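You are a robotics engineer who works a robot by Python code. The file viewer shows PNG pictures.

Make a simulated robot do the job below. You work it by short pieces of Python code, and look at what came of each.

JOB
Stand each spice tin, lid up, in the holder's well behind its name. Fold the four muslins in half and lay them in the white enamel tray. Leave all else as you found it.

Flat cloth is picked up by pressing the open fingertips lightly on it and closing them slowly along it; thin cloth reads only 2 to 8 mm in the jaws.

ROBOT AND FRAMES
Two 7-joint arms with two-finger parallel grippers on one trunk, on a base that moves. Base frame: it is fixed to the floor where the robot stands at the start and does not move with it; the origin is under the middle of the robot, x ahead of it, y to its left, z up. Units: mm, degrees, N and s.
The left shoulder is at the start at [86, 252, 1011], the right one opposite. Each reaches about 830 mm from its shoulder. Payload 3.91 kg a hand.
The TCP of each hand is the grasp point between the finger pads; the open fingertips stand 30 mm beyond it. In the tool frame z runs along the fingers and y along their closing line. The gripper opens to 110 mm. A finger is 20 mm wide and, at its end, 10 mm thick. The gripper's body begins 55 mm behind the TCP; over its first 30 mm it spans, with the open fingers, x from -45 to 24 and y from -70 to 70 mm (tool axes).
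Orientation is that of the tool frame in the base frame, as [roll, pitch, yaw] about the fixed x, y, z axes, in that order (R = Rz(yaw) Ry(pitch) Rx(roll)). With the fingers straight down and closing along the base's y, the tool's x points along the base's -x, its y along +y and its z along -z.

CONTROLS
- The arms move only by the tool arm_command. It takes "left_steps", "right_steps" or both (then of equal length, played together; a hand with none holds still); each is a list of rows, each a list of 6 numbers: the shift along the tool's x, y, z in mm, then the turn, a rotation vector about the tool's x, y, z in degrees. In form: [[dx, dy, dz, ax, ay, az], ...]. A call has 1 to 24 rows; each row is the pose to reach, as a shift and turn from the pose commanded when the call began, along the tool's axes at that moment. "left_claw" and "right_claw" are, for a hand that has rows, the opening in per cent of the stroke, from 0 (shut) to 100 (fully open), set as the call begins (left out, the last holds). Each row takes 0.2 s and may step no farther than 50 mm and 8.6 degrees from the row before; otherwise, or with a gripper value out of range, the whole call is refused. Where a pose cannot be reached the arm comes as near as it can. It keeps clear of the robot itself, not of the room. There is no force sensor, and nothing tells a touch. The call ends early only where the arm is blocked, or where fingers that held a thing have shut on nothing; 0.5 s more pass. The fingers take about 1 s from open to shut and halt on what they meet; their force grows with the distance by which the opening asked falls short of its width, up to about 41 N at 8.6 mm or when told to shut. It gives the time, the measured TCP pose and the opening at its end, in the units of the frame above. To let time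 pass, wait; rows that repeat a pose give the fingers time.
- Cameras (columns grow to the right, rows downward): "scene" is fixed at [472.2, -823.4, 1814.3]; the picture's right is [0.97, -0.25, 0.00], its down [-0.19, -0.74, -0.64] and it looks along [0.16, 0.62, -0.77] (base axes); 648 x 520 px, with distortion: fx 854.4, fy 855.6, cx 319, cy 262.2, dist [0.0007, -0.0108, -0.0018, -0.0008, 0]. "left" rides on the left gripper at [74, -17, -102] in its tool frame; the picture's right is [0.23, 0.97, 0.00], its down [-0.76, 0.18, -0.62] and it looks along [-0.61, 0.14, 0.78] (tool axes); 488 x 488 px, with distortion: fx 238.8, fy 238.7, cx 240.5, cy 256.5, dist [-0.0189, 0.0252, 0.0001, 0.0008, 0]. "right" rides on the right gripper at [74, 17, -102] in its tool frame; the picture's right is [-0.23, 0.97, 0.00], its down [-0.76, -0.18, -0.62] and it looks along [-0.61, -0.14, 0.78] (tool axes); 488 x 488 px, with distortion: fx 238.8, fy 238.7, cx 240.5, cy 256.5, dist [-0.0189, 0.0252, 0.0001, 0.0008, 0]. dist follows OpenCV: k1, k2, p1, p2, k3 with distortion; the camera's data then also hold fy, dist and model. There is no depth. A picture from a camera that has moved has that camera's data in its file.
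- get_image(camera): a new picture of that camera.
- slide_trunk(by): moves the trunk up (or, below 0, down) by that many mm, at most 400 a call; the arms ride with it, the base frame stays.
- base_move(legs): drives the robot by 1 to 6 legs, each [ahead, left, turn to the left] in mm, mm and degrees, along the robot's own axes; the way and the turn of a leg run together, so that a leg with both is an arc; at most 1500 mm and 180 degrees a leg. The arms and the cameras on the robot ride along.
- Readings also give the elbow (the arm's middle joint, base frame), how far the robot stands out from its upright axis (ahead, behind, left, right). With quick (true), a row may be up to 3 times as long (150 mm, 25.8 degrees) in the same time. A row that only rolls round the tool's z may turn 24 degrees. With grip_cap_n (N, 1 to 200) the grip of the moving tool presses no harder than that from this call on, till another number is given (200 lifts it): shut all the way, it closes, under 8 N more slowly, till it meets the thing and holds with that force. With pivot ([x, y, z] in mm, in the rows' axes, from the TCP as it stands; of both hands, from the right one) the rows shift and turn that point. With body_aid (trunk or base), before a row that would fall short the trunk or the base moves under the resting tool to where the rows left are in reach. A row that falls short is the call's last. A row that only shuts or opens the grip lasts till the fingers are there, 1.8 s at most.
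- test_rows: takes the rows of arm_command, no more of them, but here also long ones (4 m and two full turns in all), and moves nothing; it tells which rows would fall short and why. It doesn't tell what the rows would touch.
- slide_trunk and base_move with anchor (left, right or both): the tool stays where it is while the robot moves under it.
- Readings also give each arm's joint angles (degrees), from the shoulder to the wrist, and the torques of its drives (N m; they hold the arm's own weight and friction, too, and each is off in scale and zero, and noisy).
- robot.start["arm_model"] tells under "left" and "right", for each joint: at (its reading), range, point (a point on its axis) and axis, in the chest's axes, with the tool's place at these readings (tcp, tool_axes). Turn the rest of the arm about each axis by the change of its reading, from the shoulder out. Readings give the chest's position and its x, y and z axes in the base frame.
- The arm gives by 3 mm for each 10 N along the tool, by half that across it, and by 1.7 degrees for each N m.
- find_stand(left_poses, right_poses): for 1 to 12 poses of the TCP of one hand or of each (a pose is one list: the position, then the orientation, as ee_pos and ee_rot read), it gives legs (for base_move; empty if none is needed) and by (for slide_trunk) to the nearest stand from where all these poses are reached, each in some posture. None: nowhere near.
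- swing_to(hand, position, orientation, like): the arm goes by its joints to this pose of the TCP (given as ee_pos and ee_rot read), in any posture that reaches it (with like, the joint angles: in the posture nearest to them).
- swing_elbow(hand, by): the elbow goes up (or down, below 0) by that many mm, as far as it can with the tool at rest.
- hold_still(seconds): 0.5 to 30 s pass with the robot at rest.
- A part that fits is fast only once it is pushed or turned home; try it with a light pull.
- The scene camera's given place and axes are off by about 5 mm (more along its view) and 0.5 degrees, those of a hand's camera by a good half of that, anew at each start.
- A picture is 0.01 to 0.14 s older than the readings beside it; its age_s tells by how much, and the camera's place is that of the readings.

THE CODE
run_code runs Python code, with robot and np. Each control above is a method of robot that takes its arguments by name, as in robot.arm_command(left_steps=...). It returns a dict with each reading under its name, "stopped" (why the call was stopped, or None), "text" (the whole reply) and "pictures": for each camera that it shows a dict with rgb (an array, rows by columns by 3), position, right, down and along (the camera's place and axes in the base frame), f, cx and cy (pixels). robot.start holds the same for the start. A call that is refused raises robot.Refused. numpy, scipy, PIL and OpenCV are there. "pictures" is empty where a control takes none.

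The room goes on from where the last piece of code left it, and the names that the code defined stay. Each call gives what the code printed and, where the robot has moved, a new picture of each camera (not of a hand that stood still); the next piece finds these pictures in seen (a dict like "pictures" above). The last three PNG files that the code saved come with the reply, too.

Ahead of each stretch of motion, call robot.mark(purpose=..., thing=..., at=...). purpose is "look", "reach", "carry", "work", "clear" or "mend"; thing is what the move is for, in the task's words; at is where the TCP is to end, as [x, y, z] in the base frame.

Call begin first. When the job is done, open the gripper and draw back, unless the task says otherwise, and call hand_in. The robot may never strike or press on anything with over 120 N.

Request:
begin()

```text
The code runs in /workdir/runs/start0.
time_s: 0.0
left_ee_pos: [506.0, 107.0, 1046.0]
left_ee_rot: [179.9, -0.5, 179.9]
left_width: 110.0
left_joint angles: [153.6, 25.4, -90.6, 88.7, -63.8, 102.1, -114.1]
left_joint torques: [26.41, -0.04, 5.86, -3.27, 0.07, -0.1, 0.0]
left_elbow: [360.8, 367.9, 1160.1]
right_ee_pos: [414.5, -236.4, 968.5]
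right_ee_rot: [-179.9, -0.1, -179.9]
right_width: 110.0
right_joint angles: [150.9, 55.2, -91.9, 122.5, -67.1, 98.3, -111.3]
right_joint torques: [14.6, -3.45, 5.54, -1.61, 0.09, -0.06, -0.02]
right_elbow: [279.0, -508.0, 1102.9]
trunk travel left (down, up): [-271.0, 244.0]
robot x, y, heading: [3.0, -0.7, -0.2]
stands out: [560.0, 320.0, 430.0, 570.0]
chest position: [69.4, 0.0, 1022.5]
chest axes: [[0.8177, 0.0, -0.5756], [0.0, 1.0, 0.0], [0.5756, 0.0, 0.8177]]
at 0 s; pictures: scene, right, left
```

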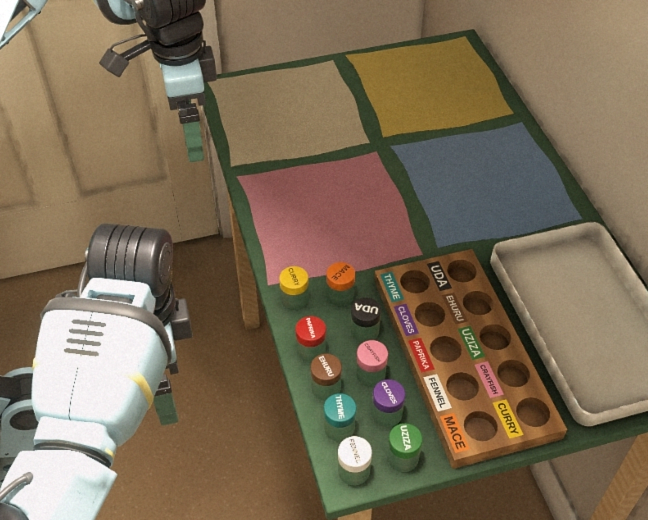

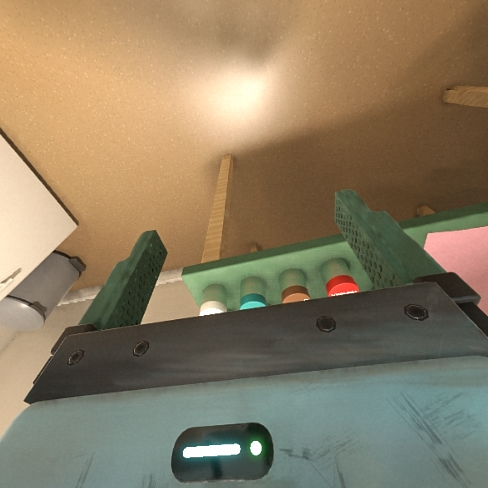

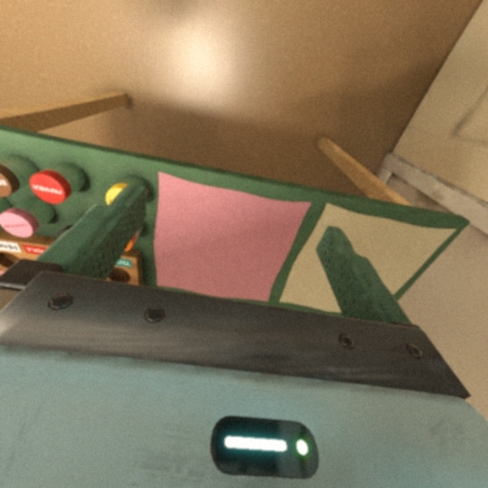

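```python
import numpy as np, cv2
from PIL import Image
s=robot.start
for k,v in s.items():
    if k not in('pictures','text'): print(k,v)
for k,p in s['pictures'].items():
    print(k,{a:b for a,b in p.items() if a!='rgb'})
im=Image.fromarray(s['pictures']['scene']['rgb'])
im.crop((250,220,648,520)).resize((1592,1200),Image.LANCZOS).save('a.png')
im.crop((190,10,648,310)).resize((1603,1050),Image.LANCZOS).save('b.png')
```

```text
stopped None
time_s 0.0
left_ee_pos [506.0, 107.0, 1046.0]
left_ee_rot [179.9, -0.5, 179.9]
left_width 110.0
left_joint angles [153.6, 25.4, -90.6, 88.7, -63.8, 102.1, -114.1]
left_joint torques [26.41, -0.04, 5.86, -3.27, 0.07, -0.1, 0.0]
left_elbow [360.8, 367.9, 1160.1]
right_ee_pos [414.5, -236.4, 968.5]
right_ee_rot [-179.9, -0.1, -179.9]
right_width 110.0
right_joint angles [150.9, 55.2, -91.9, 122.5, -67.1, 98.3, -111.3]
right_joint torques [14.6, -3.45, 5.54, -1.61, 0.09, -0.06, -0.02]
right_elbow [279.0, -508.0, 1102.9]
trunk travel left (down, up) [-271.0, 244.0]
robot x, y, heading [3.0, -0.7, -0.2]
stands out [560.0, 320.0, 430.0, 570.0]
chest position [69.4, 0.0, 1022.5]
chest axes [[0.8177, 0.0, -0.5756], [0.0, 1.0, 0.0], [0.5756, 0.0, 0.8177]]
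arm_model {'left': {'at': [153.64, 25.38, -90.63, 88.71, -63.75, 102.05, -114.11], 'range': [[-66.0, 170.0], [-23.0, 147.0], [-147.0, 147.0], [2.0, 144.0], [-164.0, 164.0], [-115.0, 115.0], [-172.0, 172.0]], 'point': [[20.0, 182.0, 0.0], [20.0, 252.0, 0.0], [60.0, 294.8, 80.8], [159.5, 367.6, 280.8], [192.0, 293.2, 343.9], [235.6, 106.5, 426.9], [266.9, 106.6, 381.6]], 'axis': [[0.0, -1.0, 0.0], [-0.896, 0.0, 0.444], [-0.4011, -0.4287, -0.8095], [0.8939, 0.01, -0.4482], [-0.2091, 0.8935, -0.3973], [0.751, 0.407, 0.52], [-0.5689, -0.0012, 0.8224]], 'slides': [False, False, False, False, False, False, False], 'tcp': [343.7, 106.7, 270.6], 'tool_axes': [[-0.8224, 0.0017, -0.5689], [0.0007, 1.0, 0.0019], [0.5689, 0.0012, -0.8224]]}, 'right': {'at': [150.9, 55.15, -91.95, 122.5, -67.1, 98.27, -111.32], 'range': [[-66.0, 170.0], [-23.0, 147.0], [-147.0, 147.0], [2.0, 144.0], [-164.0, 164.0], [-115.0, 115.0], [-172.0, 172.0]], 'point': [[20.0, -182.0, 0.0], [20.0, -252.0, 0.0], [47.7, -333.9, 49.8], [125.3, -508.0, 187.1], [160.1, -428.9, 242.7], [204.5, -236.1, 310.0], [236.1, -236.3, 265.0]], 'axis': [[0.0, -1.0, 0.0], [0.8737, 0.0, -0.4864], [0.2779, -0.8207, 0.4992], [-0.8597, 0.0194, 0.5105], [0.2122, 0.9226, 0.3222], [-0.7626, 0.3625, -0.5358], [0.5742, -0.002, -0.8187]], 'slides': [False, False, False, False, False, False, False], 'tcp': [313.6, -236.5, 154.5], 'tool_axes': [[-0.8187, -0.0012, -0.5742], [0.0002, 1.0, -0.0023], [0.5742, -0.002, -0.8187]]}}
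scene {'position': array([ 472.2, -823.4, 1814.3]), 'right': array([ 0.9687, -0.2481,  0.    ]), 'down': array([-0.1903, -0.743 , -0.6417]), 'along': array([ 0.1592,  0.6216, -0.767 ]), 'f': 854.4, 'cx': 319.0, 'cy': 262.2, 'fy': 855.6, 'dist': array([ 0.0007, -0.0108, -0.0018, -0.0008,  0.    ]), 'model': 'radial', 'age_s': 0.09}
right {'position': array([ 341.3, -219.8, 1070.3]), 'right': array([ 0.2272,  0.9739, -0.0016]), 'down': array([ 0.7632, -0.177 ,  0.6215]), 'along': array([ 0.605 , -0.1425, -0.7834]), 'f': 238.8, 'cx': 240.5, 'cy': 256.5, 'fy': 238.7, 'dist': array([-0.0189,  0.0252,  0.0001,  0.0008,  0.    ]), 'model': 'radial', 'age_s': 0.071}
left {'position': array([ 433.3,   90.2, 1150.2]), 'right': array([-0.2244,  0.9745,  0.004 ]), 'down': array([0.7677, 0.1742, 0.6167]), 'along': array([ 0.6002,  0.1414, -0.7872]), 'f': 238.8, 'cx': 240.5, 'cy': 256.5, 'fy': 238.7, 'dist': array([-0.0189,  0.0252,  0.0001,  0.0008,  0.    ]), 'model': 'radial', 'age_s': 0.101}
at 0 s; pictures: a.png, b.png
```

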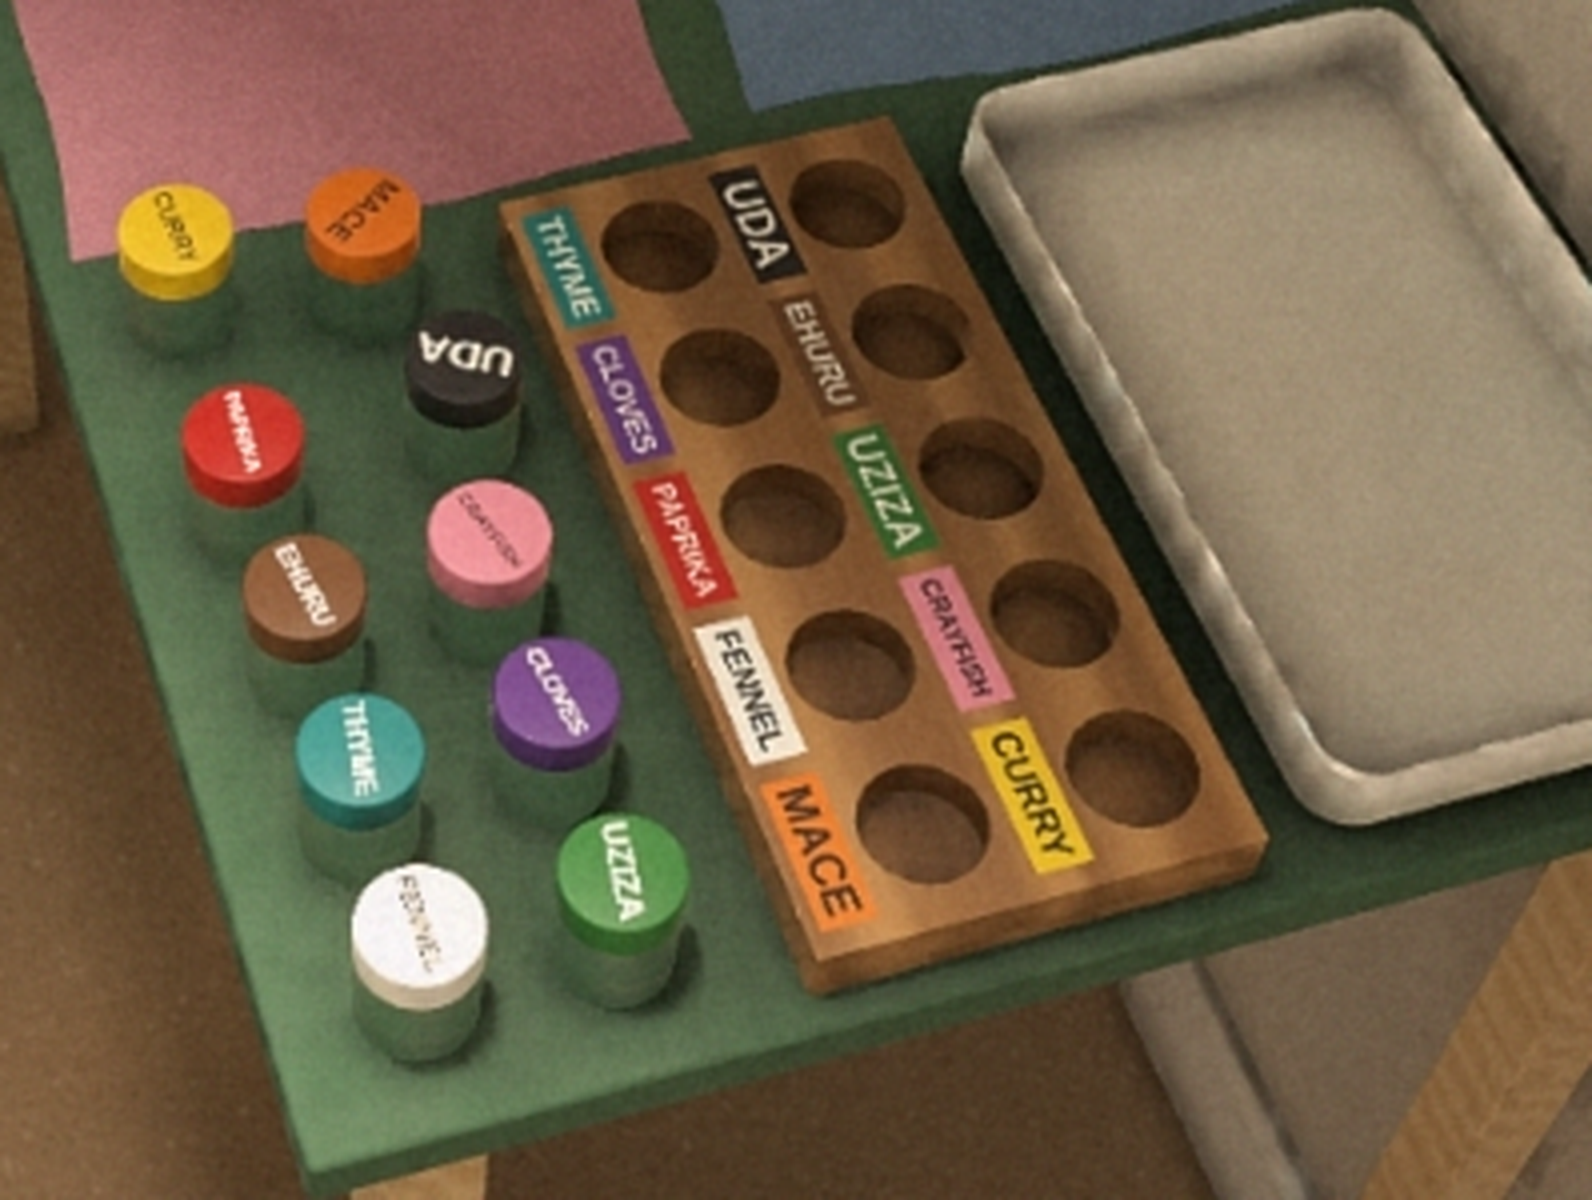

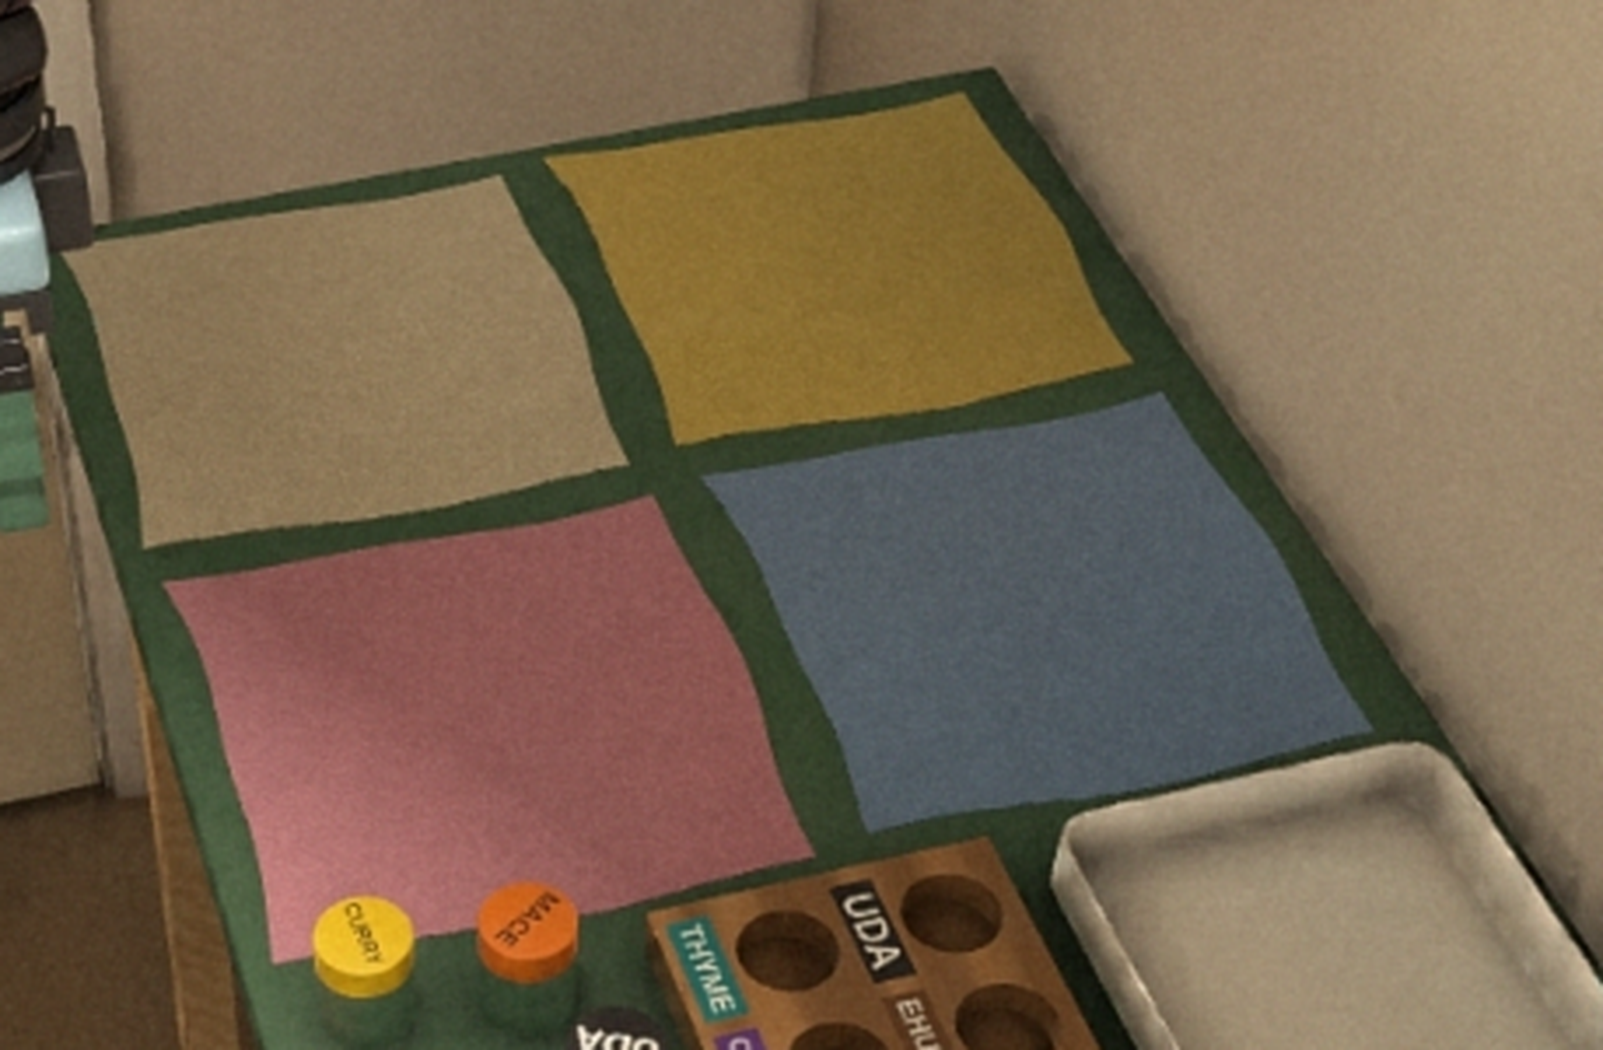

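```python
from scipy.spatial.transform import Rotation as Rot
np.set_printoptions(precision=1,suppress=True,linewidth=160)
def KK(p): return np.array([[p['f'],0,p['cx']],[0,p['fy'],p['cy']],[0,0,1.]])
def RR(p): return np.array([p['right'],p['down'],p['along']])
def ray(p,uv):
    n=cv2.undistortPoints(np.array([[uv]],float),KK(p),np.array(p['dist'],float))[0,0]
    d=RR(p).T@np.array([n[0],n[1],1.]); return np.array(p['position'],float),d/np.linalg.norm(d)
def onz(p,uv,z):
    o,d=ray(p,uv); return o+d*(z-o[2])/d[2]
def proj(p,X):
    X=np.atleast_2d(np.array(X,float)); c=(X-p['position'])@RR(p).T
    return cv2.projectPoints(c,np.zeros(3),np.zeros(3),KK(p),np.array(p['dist'],float))[0][:,0]
def tri(*obs):
    A=np.zeros((3,3));b=np.zeros(3);L=[]
    for p,uv in obs:
        o,d=ray(p,uv);M=np.eye(3)-np.outer(d,d);A+=M;b+=M@o;L.append((M,o))
    X=np.linalg.solve(A,b); return X,[round(float(np.linalg.norm(M@(X-o))),1) for M,o in L]
def crop(p,box,k,name,grid=None,marks=None):
    rgb=p['rgb'] if isinstance(p,dict) else p
    x0,y0,x1,y1=box
    a=np.array(Image.fromarray(rgb).crop(box).resize(((x1-x0)*k,(y1-y0)*k),Image.BICUBIC)).copy()
    if grid:
        for x in range((x0//grid+1)*grid,x1,grid):
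            X=int((x-x0+.5)*k); cv2.line(a,(X,0),(X,12),(255,255,0),1); cv2.putText(a,str(x),(X-14,26),0,.45,(255,255,0),1)
        for y in range((y0//grid+1)*grid,y1,grid):
            Y=int((y-y0+.5)*k); cv2.line(a,(0,Y),(12,Y),(255,255,0),1); cv2.putText(a,str(y),(14,Y+4),0,.45,(255,255,0),1)
    if marks is not None:
        for m in marks:
            cv2.circle(a,(int((m[0]-x0+.5)*k),int((m[1]-y0+.5)*k)),1,(0,255,255),-1)
    Image.fromarray(a).save(name)
S0=s['pictures']['scene'];L0=s['pictures']['left'];R0=s['pictures']['right']
crop(L0,(0,120,488,320),3,'a.png',20)
crop(R0,(160,190,488,330),5,'b.png',20)
def b2s(x,y): return (190+x/3.5-.5,10+y/3.5-.5)
def a2s(x,y): return (250+x/4-.5,220+y/4-.5)
print(tri((S0,b2s(163,582)),(L0,(311,202))))
print(tri((S0,b2s(273,963)),(L0,(159,172))))
print(tri((S0,b2s(143,548)),(L0,(326,204))))
print(tri((S0,b2s(61,254)),(L0,(459,228))))
print(tri((S0,b2s(273,963)),(R0,(427,234))))
print(tri((S0,a2s(308,1172)),(R0,(183,275))))
print(tri((S0,a2s(243,437)),(L0,(47,187))))
```

```text
(array([594.1, 261.5, 751.6]), [6.8, 6.8])
(array([593.2,  -4.7, 769.9]), [7.0, 7.0])
(array([590.2, 289.2, 751.6]), [5.4, 5.4])
(array([605.4, 661.6, 660.2]), [3.5, 3.5])
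(array([601.5,  10.6, 759.6]), [2.9, 2.9])
(array([ 595. , -382.3,  764.9]), [0.4, 0.4])
(array([ 627.4, -142.9,  827.3]), [7.5, 7.5])
at 0 s; pictures: a.png, b.png
```

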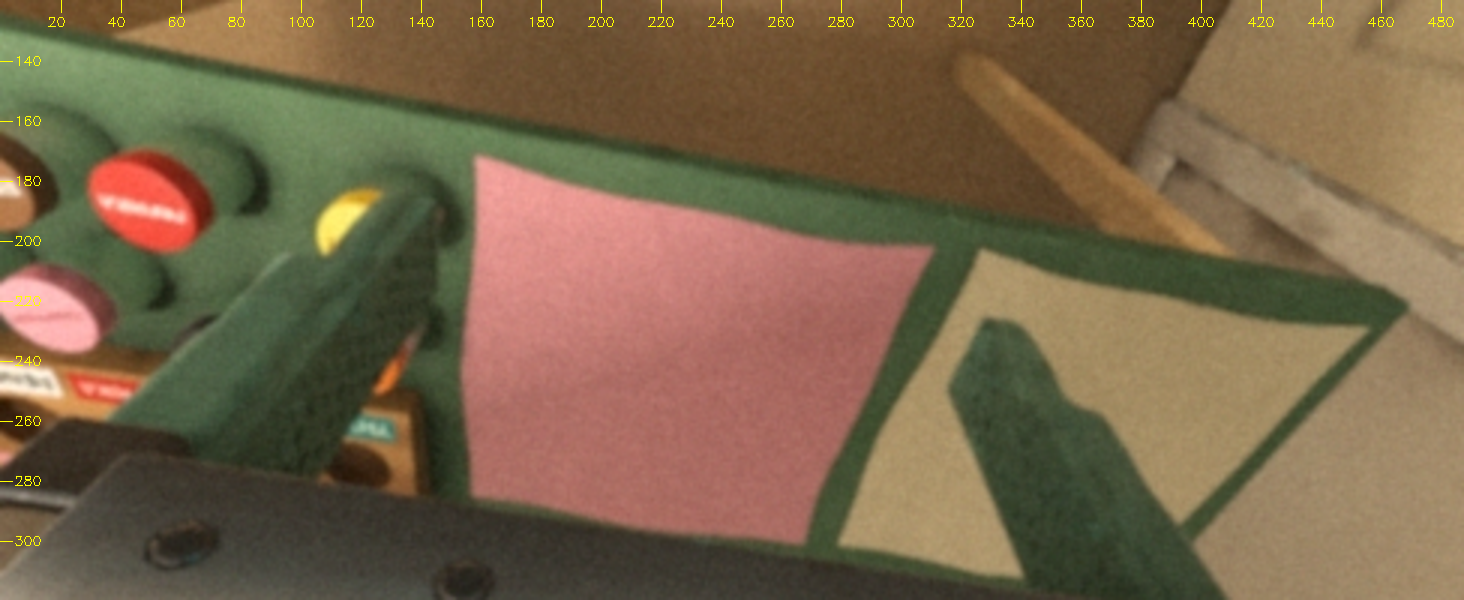

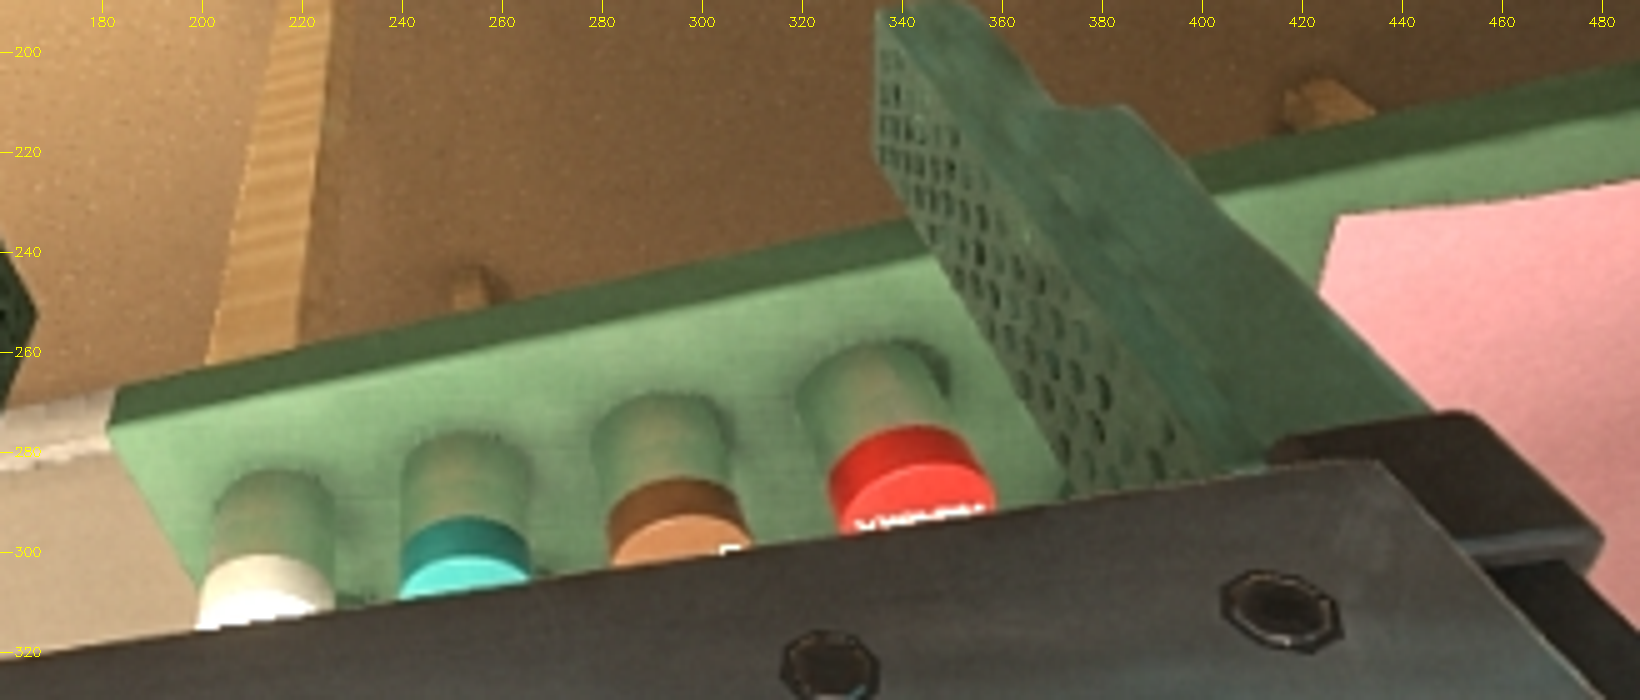

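```python
ZT=762
cl={'pink':[(163,582),(654,494),(817,856),(273,963)],'blue':[(703,477),(1164,393),(1374,730),(868,832)],'beige':[(61,254),(501,175),(629,463),(143,548)],'yellow':[(545,158),(964,92),(1134,362),(677,445)]}
for k,v in cl.items():
    P=np.array([onz(S0,b2s(*q),ZT) for q in v]); print(k,P[:,:2].tolist().__repr__()[:0],P[:,:2].ravel(),np.linalg.norm(P-np.roll(P,-1,0),axis=1))
tins={'curry':(176,228),'mace':(363,212),'uda':(463,356),'paprika':(243,431),'crayfish':(489,530),'ehuru':(305,585),'cloves':(556,690),'thyme':(360,748),'uziza':(623,870),'fennel':(419,922)}
for k,v in tins.items(): print(k,onz(S0,a2s(*v),ZT+58))
wells={'thyme':(660,246),'cloves':(720,377),'paprika':(783,516),'fennel':(851,665),'mace':(923,823),'uda':(847,203),'ehuru':(911,331),'uziza':(981,468),'crayfish':(1054,613),'curry':(1133,768)}
for k,v in wells.items(): print('w',k,onz(S0,a2s(*v),ZT+24))
print('holder',[onz(S0,a2s(*q),ZT+24) for q in [(499,203),(890,116),(1268,838),(814,962)]], onz(S0,a2s(820,996),ZT))
print('table',[onz(S0,q,ZT) for q in [a2s(308,1172),b2s(994,67),b2s(1450,750)]])
print('tray',[onz(S0,a2s(*q),ZT+28) for q in [(972,100),(1400,5),(1335,780),(1592,725),(1592,270)]])
print('lid dia',np.linalg.norm(onz(S0,a2s(351,922),820)-onz(S0,a2s(488,922),820)), 'well',np.linalg.norm(onz(S0,a2s(856,823),786)-onz(S0,a2s(990,823),786)))
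# rectified top view
def topview(p,z,x0,x1,y0,y1,k,name=None,grid=50):
    xs=np.arange(x1,x0,-1/k);ys=np.arange(y1,y0,-1/k)
    X,Y=np.meshgrid(xs,ys,indexing='ij')
    P=np.stack([X,Y,np.full_like(X,z)],-1).reshape(-1,3)
    c=(P-p['position'])@RR(p).T
    xn=c[:,0]/c[:,2];yn=c[:,1]/c[:,2];r2=xn**2+yn**2;k1,k2,p1,p2,_=p['dist']
    f=1+k1*r2+k2*r2*r2
    u=p['f']*(xn*f+2*p1*xn*yn+p2*(r2+2*xn*xn))+p['cx'];v=p['fy']*(yn*f+p1*(r2+2*yn*yn)+2*p2*xn*yn)+p['cy']
    u[c[:,2]<=0]=-9
    a=cv2.remap(p['rgb'],u.reshape(X.shape).astype('f4'),v.reshape(X.shape).astype('f4'),cv2.INTER_CUBIC)
    if name:
        b=a.copy()
        if grid:
            for x in range(int(np.ceil(x0/grid))*grid,int(x1),grid):
                r=int((x1-x)*k);cv2.line(b,(0,r),(10,r),(0,255,255),1);cv2.putText(b,str(x),(12,r+4),0,.45,(0,255,255),1)
                for y in range(int(np.ceil(y0/grid))*grid,int(y1),grid):
                    cv2.circle(b,(int((y1-y)*k),r),1,(0,255,255),-1)
            for y in range(int(np.ceil(y0/grid))*grid,int(y1),grid):
                cc=int((y1-y)*k);cv2.line(b,(cc,0),(cc,10),(0,255,255),1);cv2.putText(b,str(y),(cc-16,24),0,.45,(0,255,255),1)
        Image.fromarray(b).save(name)
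    return a
_=topview(S0,ZT,540,1240,-440,640,1.4,'a.png')
```

```text
pink  [598.7 256.5 855.6 257.2 857.9   4.2 600.8   5. ] [256.9 253.  257.  251.5]
blue  [ 883.9  263.2 1141.1  264.9 1142.3   12.9  885.6   12.2] [257.1 251.9 256.7 251. ]
beige  [592.6 525.5 848.1 533.8 849.9 282.9 593.5 283. ] [255.6 250.9 256.3 242.5]
yellow  [ 876.7  542.9 1132.6  542.8 1135.4  292.2  878.1  290. ] [255.9 250.5 257.2 252.9]
curry [634.7 -35.1 820. ]
mace [704.5 -45.  820. ]
uda [ 721.9 -119.1  820. ]
paprika [ 636.5 -131.6  820. ]
crayfish [ 709.4 -193.9  820. ]
ehuru [ 641.5 -200.   820. ]
cloves [ 712.8 -261.4  820. ]
thyme [ 643.  -266.6  820. ]
uziza [ 713.7 -331.4  820. ]
fennel [ 644.6 -332.8  820. ]
w thyme [818.9 -63.1 786. ]
w cloves [ 820.7 -128.2  786. ]
w paprika [ 822.3 -193.1  786. ]
w fennel [ 824.1 -258.3  786. ]
w mace [ 825.9 -323.   786. ]
w uda [896.2 -60.9 786. ]
w ehuru [ 897.7 -125.8  786. ]
w uziza [ 899.7 -191.2  786. ]
w crayfish [ 901.3 -256.   786. ]
w curry [ 903.3 -321.   786. ]
holder [array([764.9, -27.2, 786. ]), array([928.4, -23. , 786. ]), array([ 936.7, -357.4,  786. ]), array([ 772.4, -362.3,  786. ])] [ 777.  -363.8  762. ]
table [array([ 595.6, -380.8,  762. ]), array([1158.6,  561.7,  762. ]), array([1171.8,   -8. ,  762. ])]
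tray [array([961.3, -26.4, 790. ]), array([1149.4,  -21.9,  790. ]), array([ 966.4, -344.5,  790. ]), array([1061.7, -346.9,  790. ]), array([1158.5, -166. ,  790. ])]
lid dia 43.936371200199616 well 45.39495115458467
at 0 s; pictures: a.png
```

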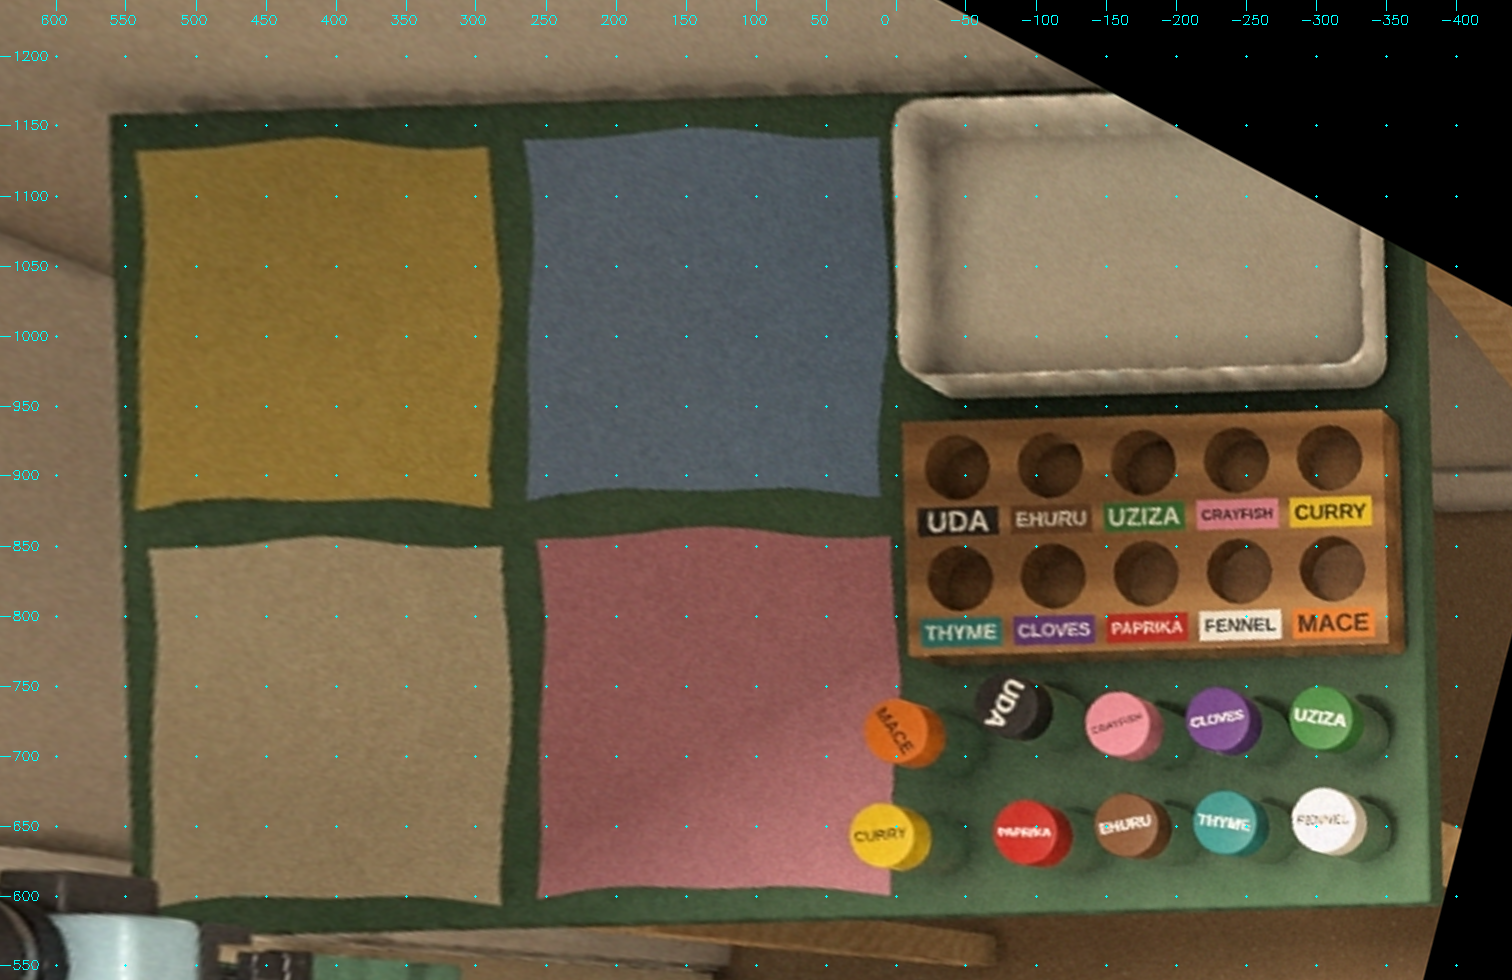

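```python
D=[180,0,180]
def show(r): print({k:v for k,v in r.items() if k not in('pictures','text')} if isinstance(r,dict) else r)
show(robot.find_stand(right_poses=[[635,-35,830]+D,[645,-333,830]+D,[896,-61,900]+D,[903,-321,900]+D,[903,-321,830]+D,[896,-61,830]+D]))
def rpy(R): return Rot.from_matrix(R).as_euler('xyz',degrees=True).tolist()
def Rof(e): return Rot.from_euler('xyz',e,degrees=True).as_matrix()
def Rdown(yaw=0,tilt=0):
    # fingers down, yaw about vertical; tilt>0: fingers lean to point forward (+x)
    return Rot.from_euler('y',-tilt,degrees=True).as_matrix()@Rot.from_euler('z',yaw,degrees=True).as_matrix()@Rof(D)
print(Rdown(90,20))
for yl,yr in((-90,90),(90,-90),(0,0)):
  for tl in (0,25):
    print(yl,tl)
    show(robot.find_stand(left_poses=[[1110,-75,800]+rpy(Rdown(yl,tl)),[990,-75,940]+rpy(Rdown(yl,tl))],right_poses=[[1110,-290,800]+rpy(Rdown(yr,tl)),[990,-290,940]+rpy(Rdown(yr,tl))]))
```

```text
{'stopped': None, 'legs': [[225.0, 0.0, 0.0], [0.0, 0.0, 30.0]], 'by': 100.0}
[[-0.  -0.9  0.3]
 [-1.   0.   0. ]
 [-0.  -0.3 -0.9]]
-90 0
{'stopped': None, 'legs': [[825.0, -675.0, 0.0], [0.0, 0.0, 60.0]], 'by': -100.0}
-90 25
{'stopped': None, 'legs': [[450.0, -75.0, 0.0]], 'by': 0.0}
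90 0
{'stopped': None, 'legs': [[825.0, -675.0, 0.0], [0.0, 0.0, 60.0]], 'by': -100.0}
90 25
{'stopped': None, 'legs': [[450.0, -75.0, 0.0]], 'by': 0.0}
0 0
{'stopped': None, 'legs': [[825.0, -675.0, 0.0], [0.0, 0.0, 60.0]], 'by': -100.0}
0 25
{'stopped': None, 'legs': [[450.0, -75.0, 0.0]], 'by': 0.0}
at 0 s; pictures: scene
```

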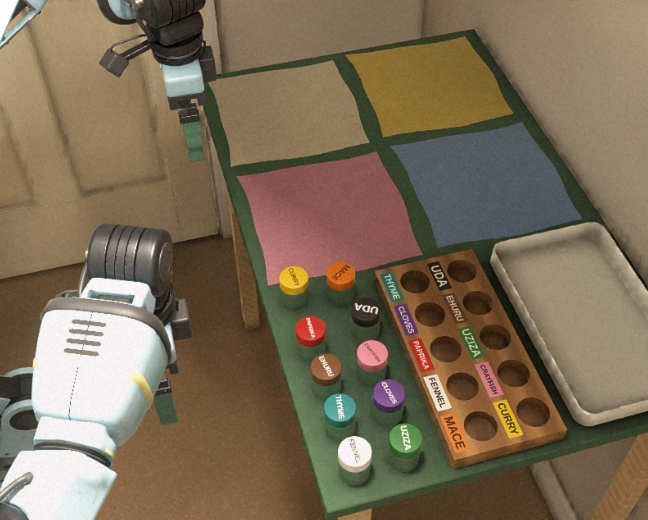

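```python
from scipy.optimize import least_squares
AM=s['arm_model']
def fk(h,q,cp,ca):
    m=AM[h];R=np.eye(3);t=np.zeros(3);pts=[]
    for i in range(7):
        p=np.array(m['point'][i]);a=np.array(m['axis'][i]);a=a/np.linalg.norm(a)
        pts.append(R@p+t)
        Ri=Rot.from_rotvec(a*np.radians(q[i]-m['at'][i])).as_matrix()
        t=t+R@(p-Ri@p);R=R@Ri
    C=np.array(ca).T
    return cp+C@(R@np.array(m['tcp'])+t),C@R@np.array(m['tool_axes']).T,[cp+C@x for x in pts]
CP=np.array(s['chest position']);CA=np.array(s['chest axes'])
for h in('left','right'):
    p,R,pts=fk(h,s[h+'_joint angles'],CP,CA);print(p,rpy(R),np.array(pts))
def ik(h,P,R,cp,ca=CA,q0=None):
    rg=np.array(AM[h]['range']);q0=np.array(q0 if q0 is not None else AM[h]['at'])
    def f(q):
        p,Rq,_=fk(h,q,cp,ca)
        return np.r_[p-P,200*Rot.from_matrix(Rq@R.T).as_rotvec(),0.01*(q-q0)]
    r=least_squares(f,np.clip(q0,rg[:,0]+3.1,rg[:,1]-3.1),bounds=(rg[:,0]+3,rg[:,1]-3))
    return r.x,round(float(np.linalg.norm(r.fun[:6])),1)
for b in (260,300):
  for yaw in (0,40):
    print(b,yaw)
    for P in [(635,-35,830),(645,-333,830),(645,-267,900),(896,-61,900),(896,-61,835),(903,-321,900),(903,-321,835)]:
        print(P,*ik('right',np.array(P,float),Rdown(yaw),CP+[b,0,0]))
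```

```text
[ 506.4  107.  1045.8] [179.9054011707811, -0.4717276125360218, 179.93741927772348] [[  85.8  182.  1011. ]
 [  85.8  252.  1011. ]
 [ 165.   294.8 1054. ]
 [ 361.5  367.7 1160.1]
 [ 424.4  293.3 1193. ]
 [ 507.9  106.7 1235.9]
 [ 507.4  106.8 1180.8]]
[ 414.8 -236.7  968.6] [-179.9050152492687, -0.06842472417621878, -179.98506032533749] [[  85.8 -182.  1011. ]
 [  85.8 -252.  1011. ]
 [ 137.  -333.9 1035.7]
 [ 279.3 -508.2 1103.3]
 [ 339.8 -429.1 1128.8]
 [ 415.  -236.4 1158.5]
 [ 414.9 -236.6 1103.5]]
260 0
(635, -35, 830) [135.3  20.2 -97.9 122.4 -84.2  81.2 -78.9] 0.0
(645, -333, 830) [ 138.9   77.1 -103.1  133.2  -87.6   88.1 -124.3] 0.0
(645, -267, 900) [ 145.4   64.9  -96.2  133.3  -75.4   93.  -111.8] 0.0
(896, -61, 900) [ 137.3    8.8  -98.    58.5  -76.6   91.1 -131. ] 0.0
(896, -61, 835) [ 131.8    9.5 -100.2   60.8  -79.8   85.4 -129.7] 0.0
(903, -321, 900) [ 138.5   38.7  -99.9   67.   -79.9   92.7 -152.4] 0.0
(903, -321, 835) [ 132.9   39.6 -101.6   69.   -82.    86.  -151.5] 0.0
260 40
(635, -35, 830) [ 134.2   20.4  -96.9  122.4  -84.8   82.4 -118.8] 0.0
(645, -333, 830) [ 138.7   77.1 -102.9  133.2  -87.6   88.2 -164.3] 0.0
(645, -267, 900) [ 143.6   65.   -94.1  133.2  -75.7   93.8 -151.5] 0.0
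(896, -61, 900) [ 130.     9.3  -83.3   59.5  -89.9   98.6 -169. ] 2.5
(896, -61, 835) [ 126.2   10.   -89.1   60.9  -89.7   91.4 -169. ] 0.5
(903, -321, 900) [ 135.6   43.6  -93.7   82.7  -90.    92.  -169. ] 58.0
(903, -321, 835) [ 135.5   43.3 -104.6   84.   -90.    81.3 -169. ] 54.0
300 0
(635, -35, 830) [135.6  19.  -97.2 129.  -84.7  80.9 -71. ] 0.0
(645, -333, 830) [ 139.5   82.5 -103.   140.9  -87.9   89.3 -121.8] 0.0
(645, -267, 900) [ 146.9   68.5  -95.3  141.   -73.4   93.3 -107.4] 0.0
(896, -61, 900) [ 138.4   14.3  -97.4   72.9  -76.5   90.  -122.2] 0.0
(896, -61, 835) [ 132.9   14.7  -99.9   74.8  -80.7   84.4 -121. ] 0.0
(903, -321, 900) [ 139.8   45.6  -99.5   80.4  -80.1   92.7 -145.8] 0.0
(903, -321, 835) [ 134.3   46.3 -101.9   82.2  -83.    85.6 -145. ] 0.0
300 40
(635, -35, 830) [ 134.4   19.1  -96.3  129.   -85.1   82.  -110.9] 0.0
(645, -333, 830) [ 139.4   82.5 -102.9  140.9  -87.9   89.4 -161.8] 0.0
(645, -267, 900) [ 144.9   68.5  -93.1  141.   -73.5   94.  -147.2] 0.0
(896, -61, 900) [ 137.3   14.4  -95.5   72.9  -78.    91.1 -161.9] 0.0
(896, -61, 835) [ 132.1   14.9  -98.6   74.8  -81.7   85.2 -160.9] 0.0
(903, -321, 900) [ 132.2   47.9  -87.4   89.6  -90.    97.  -169. ] 42.8
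(903, -321, 835) [ 134.    48.1 -101.    91.2  -90.    84.8 -169. ] 39.8
at 0 s; pictures: none, as the robot has not moved
```

```python
ST={'r':s}
LOG=[]
def upd(r):
    ST['r']=r
    if r.get('stopped'): print('STOPPED',r['stopped'])
    return r
def pose(h):
    r=ST['r'];return np.array(r[h+'_ee_pos'],float),Rof(r[h+'_ee_rot'])
def rep(hs=('left','right')):
    r=ST['r']
    for h in hs: print(h,r[h+'_ee_pos'],r[h+'_ee_rot'],'w',r[h+'_width'],'q',r[h+'_joint angles'])
    print('t',r['time_s'],'base',r['robot x, y, heading'],'chest',r['chest position'])
robot.mark(purpose='reach',thing='spice tins',at=[684,-236,968])
r=upd(robot.base_move(legs=[[270,0,0]]));print(r['text'])
```

```text
time_s: 2.3
left_ee_pos: [774.5, 107.6, 1045.7]
left_ee_rot: [179.9, -0.5, -180.0]
left_width: 110.0
left_joint angles: [153.6, 25.4, -90.6, 88.7, -63.8, 102.0, -114.1]
left_joint torques: [26.44, 0.62, 5.78, -3.47, 0.08, -0.06, 0.03]
left_elbow: [629.0, 368.0, 1160.0]
right_ee_pos: [683.5, -235.7, 968.0]
right_ee_rot: [-179.9, -0.1, -179.8]
right_width: 110.0
right_joint angles: [150.9, 55.1, -91.9, 122.5, -67.1, 98.3, -111.3]
right_joint torques: [14.66, -2.44, 5.91, -1.81, 0.05, 0.03, -0.06]
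right_elbow: [548.7, -506.9, 1102.9]
trunk travel left (down, up): [-271.0, 244.0]
robot x, y, heading: [269.5, 4.4, 0.1]
stands out: [560.0, 320.0, 430.0, 570.0]
chest position: [338.0, 0.4, 1022.6]
chest axes: [[0.8176, 0.0014, -0.5759], [-0.0017, 1.0, 0.0], [0.5759, 0.001, 0.8176]]
at 2 s; pictures: scene, right, left
```

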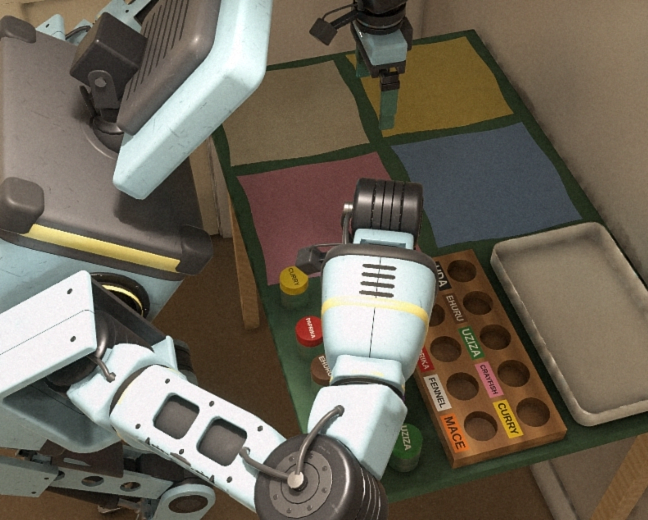

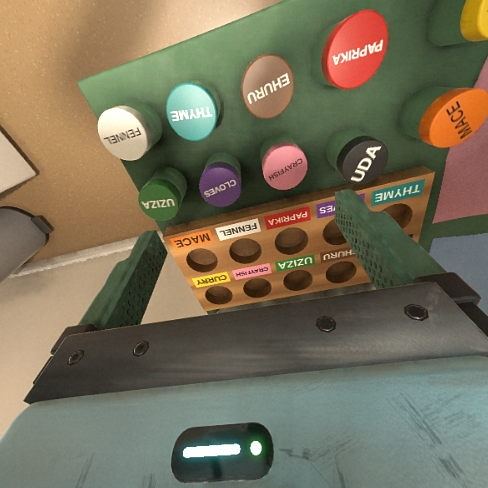

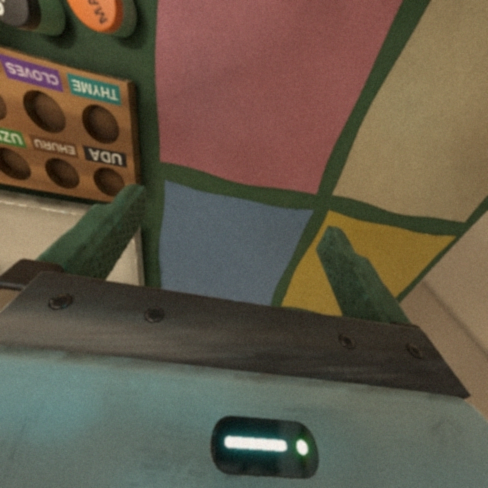

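```python
R1=seen['right'];L1=seen['left'];S1=seen['scene'];r1=ST['r']
crop(R1,(70,0,488,330),4,'a.png',20)
crop(L1,(0,0,488,310),3,'b.png',20)
print({a:b for a,b in R1.items() if a!='rgb'})
print(repr(R1['right']*1000),R1['position']*1000)
```

```text
{'position': array([ 610.4, -218.8, 1070.2]), 'right': array([ 0.2,  1. , -0. ]), 'down': array([ 0.8, -0.2,  0.6]), 'along': array([ 0.6, -0.1, -0.8]), 'f': 238.8, 'cx': 240.5, 'cy': 256.5, 'fy': 238.7, 'dist': array([-0.,  0.,  0.,  0.,  0.]), 'model': 'radial', 'age_s': 0.073}
array([225.5, 974.3,  -1.6]) [ 610400. -218800. 1070200.]
at 2 s; pictures: a.png, b.png
```

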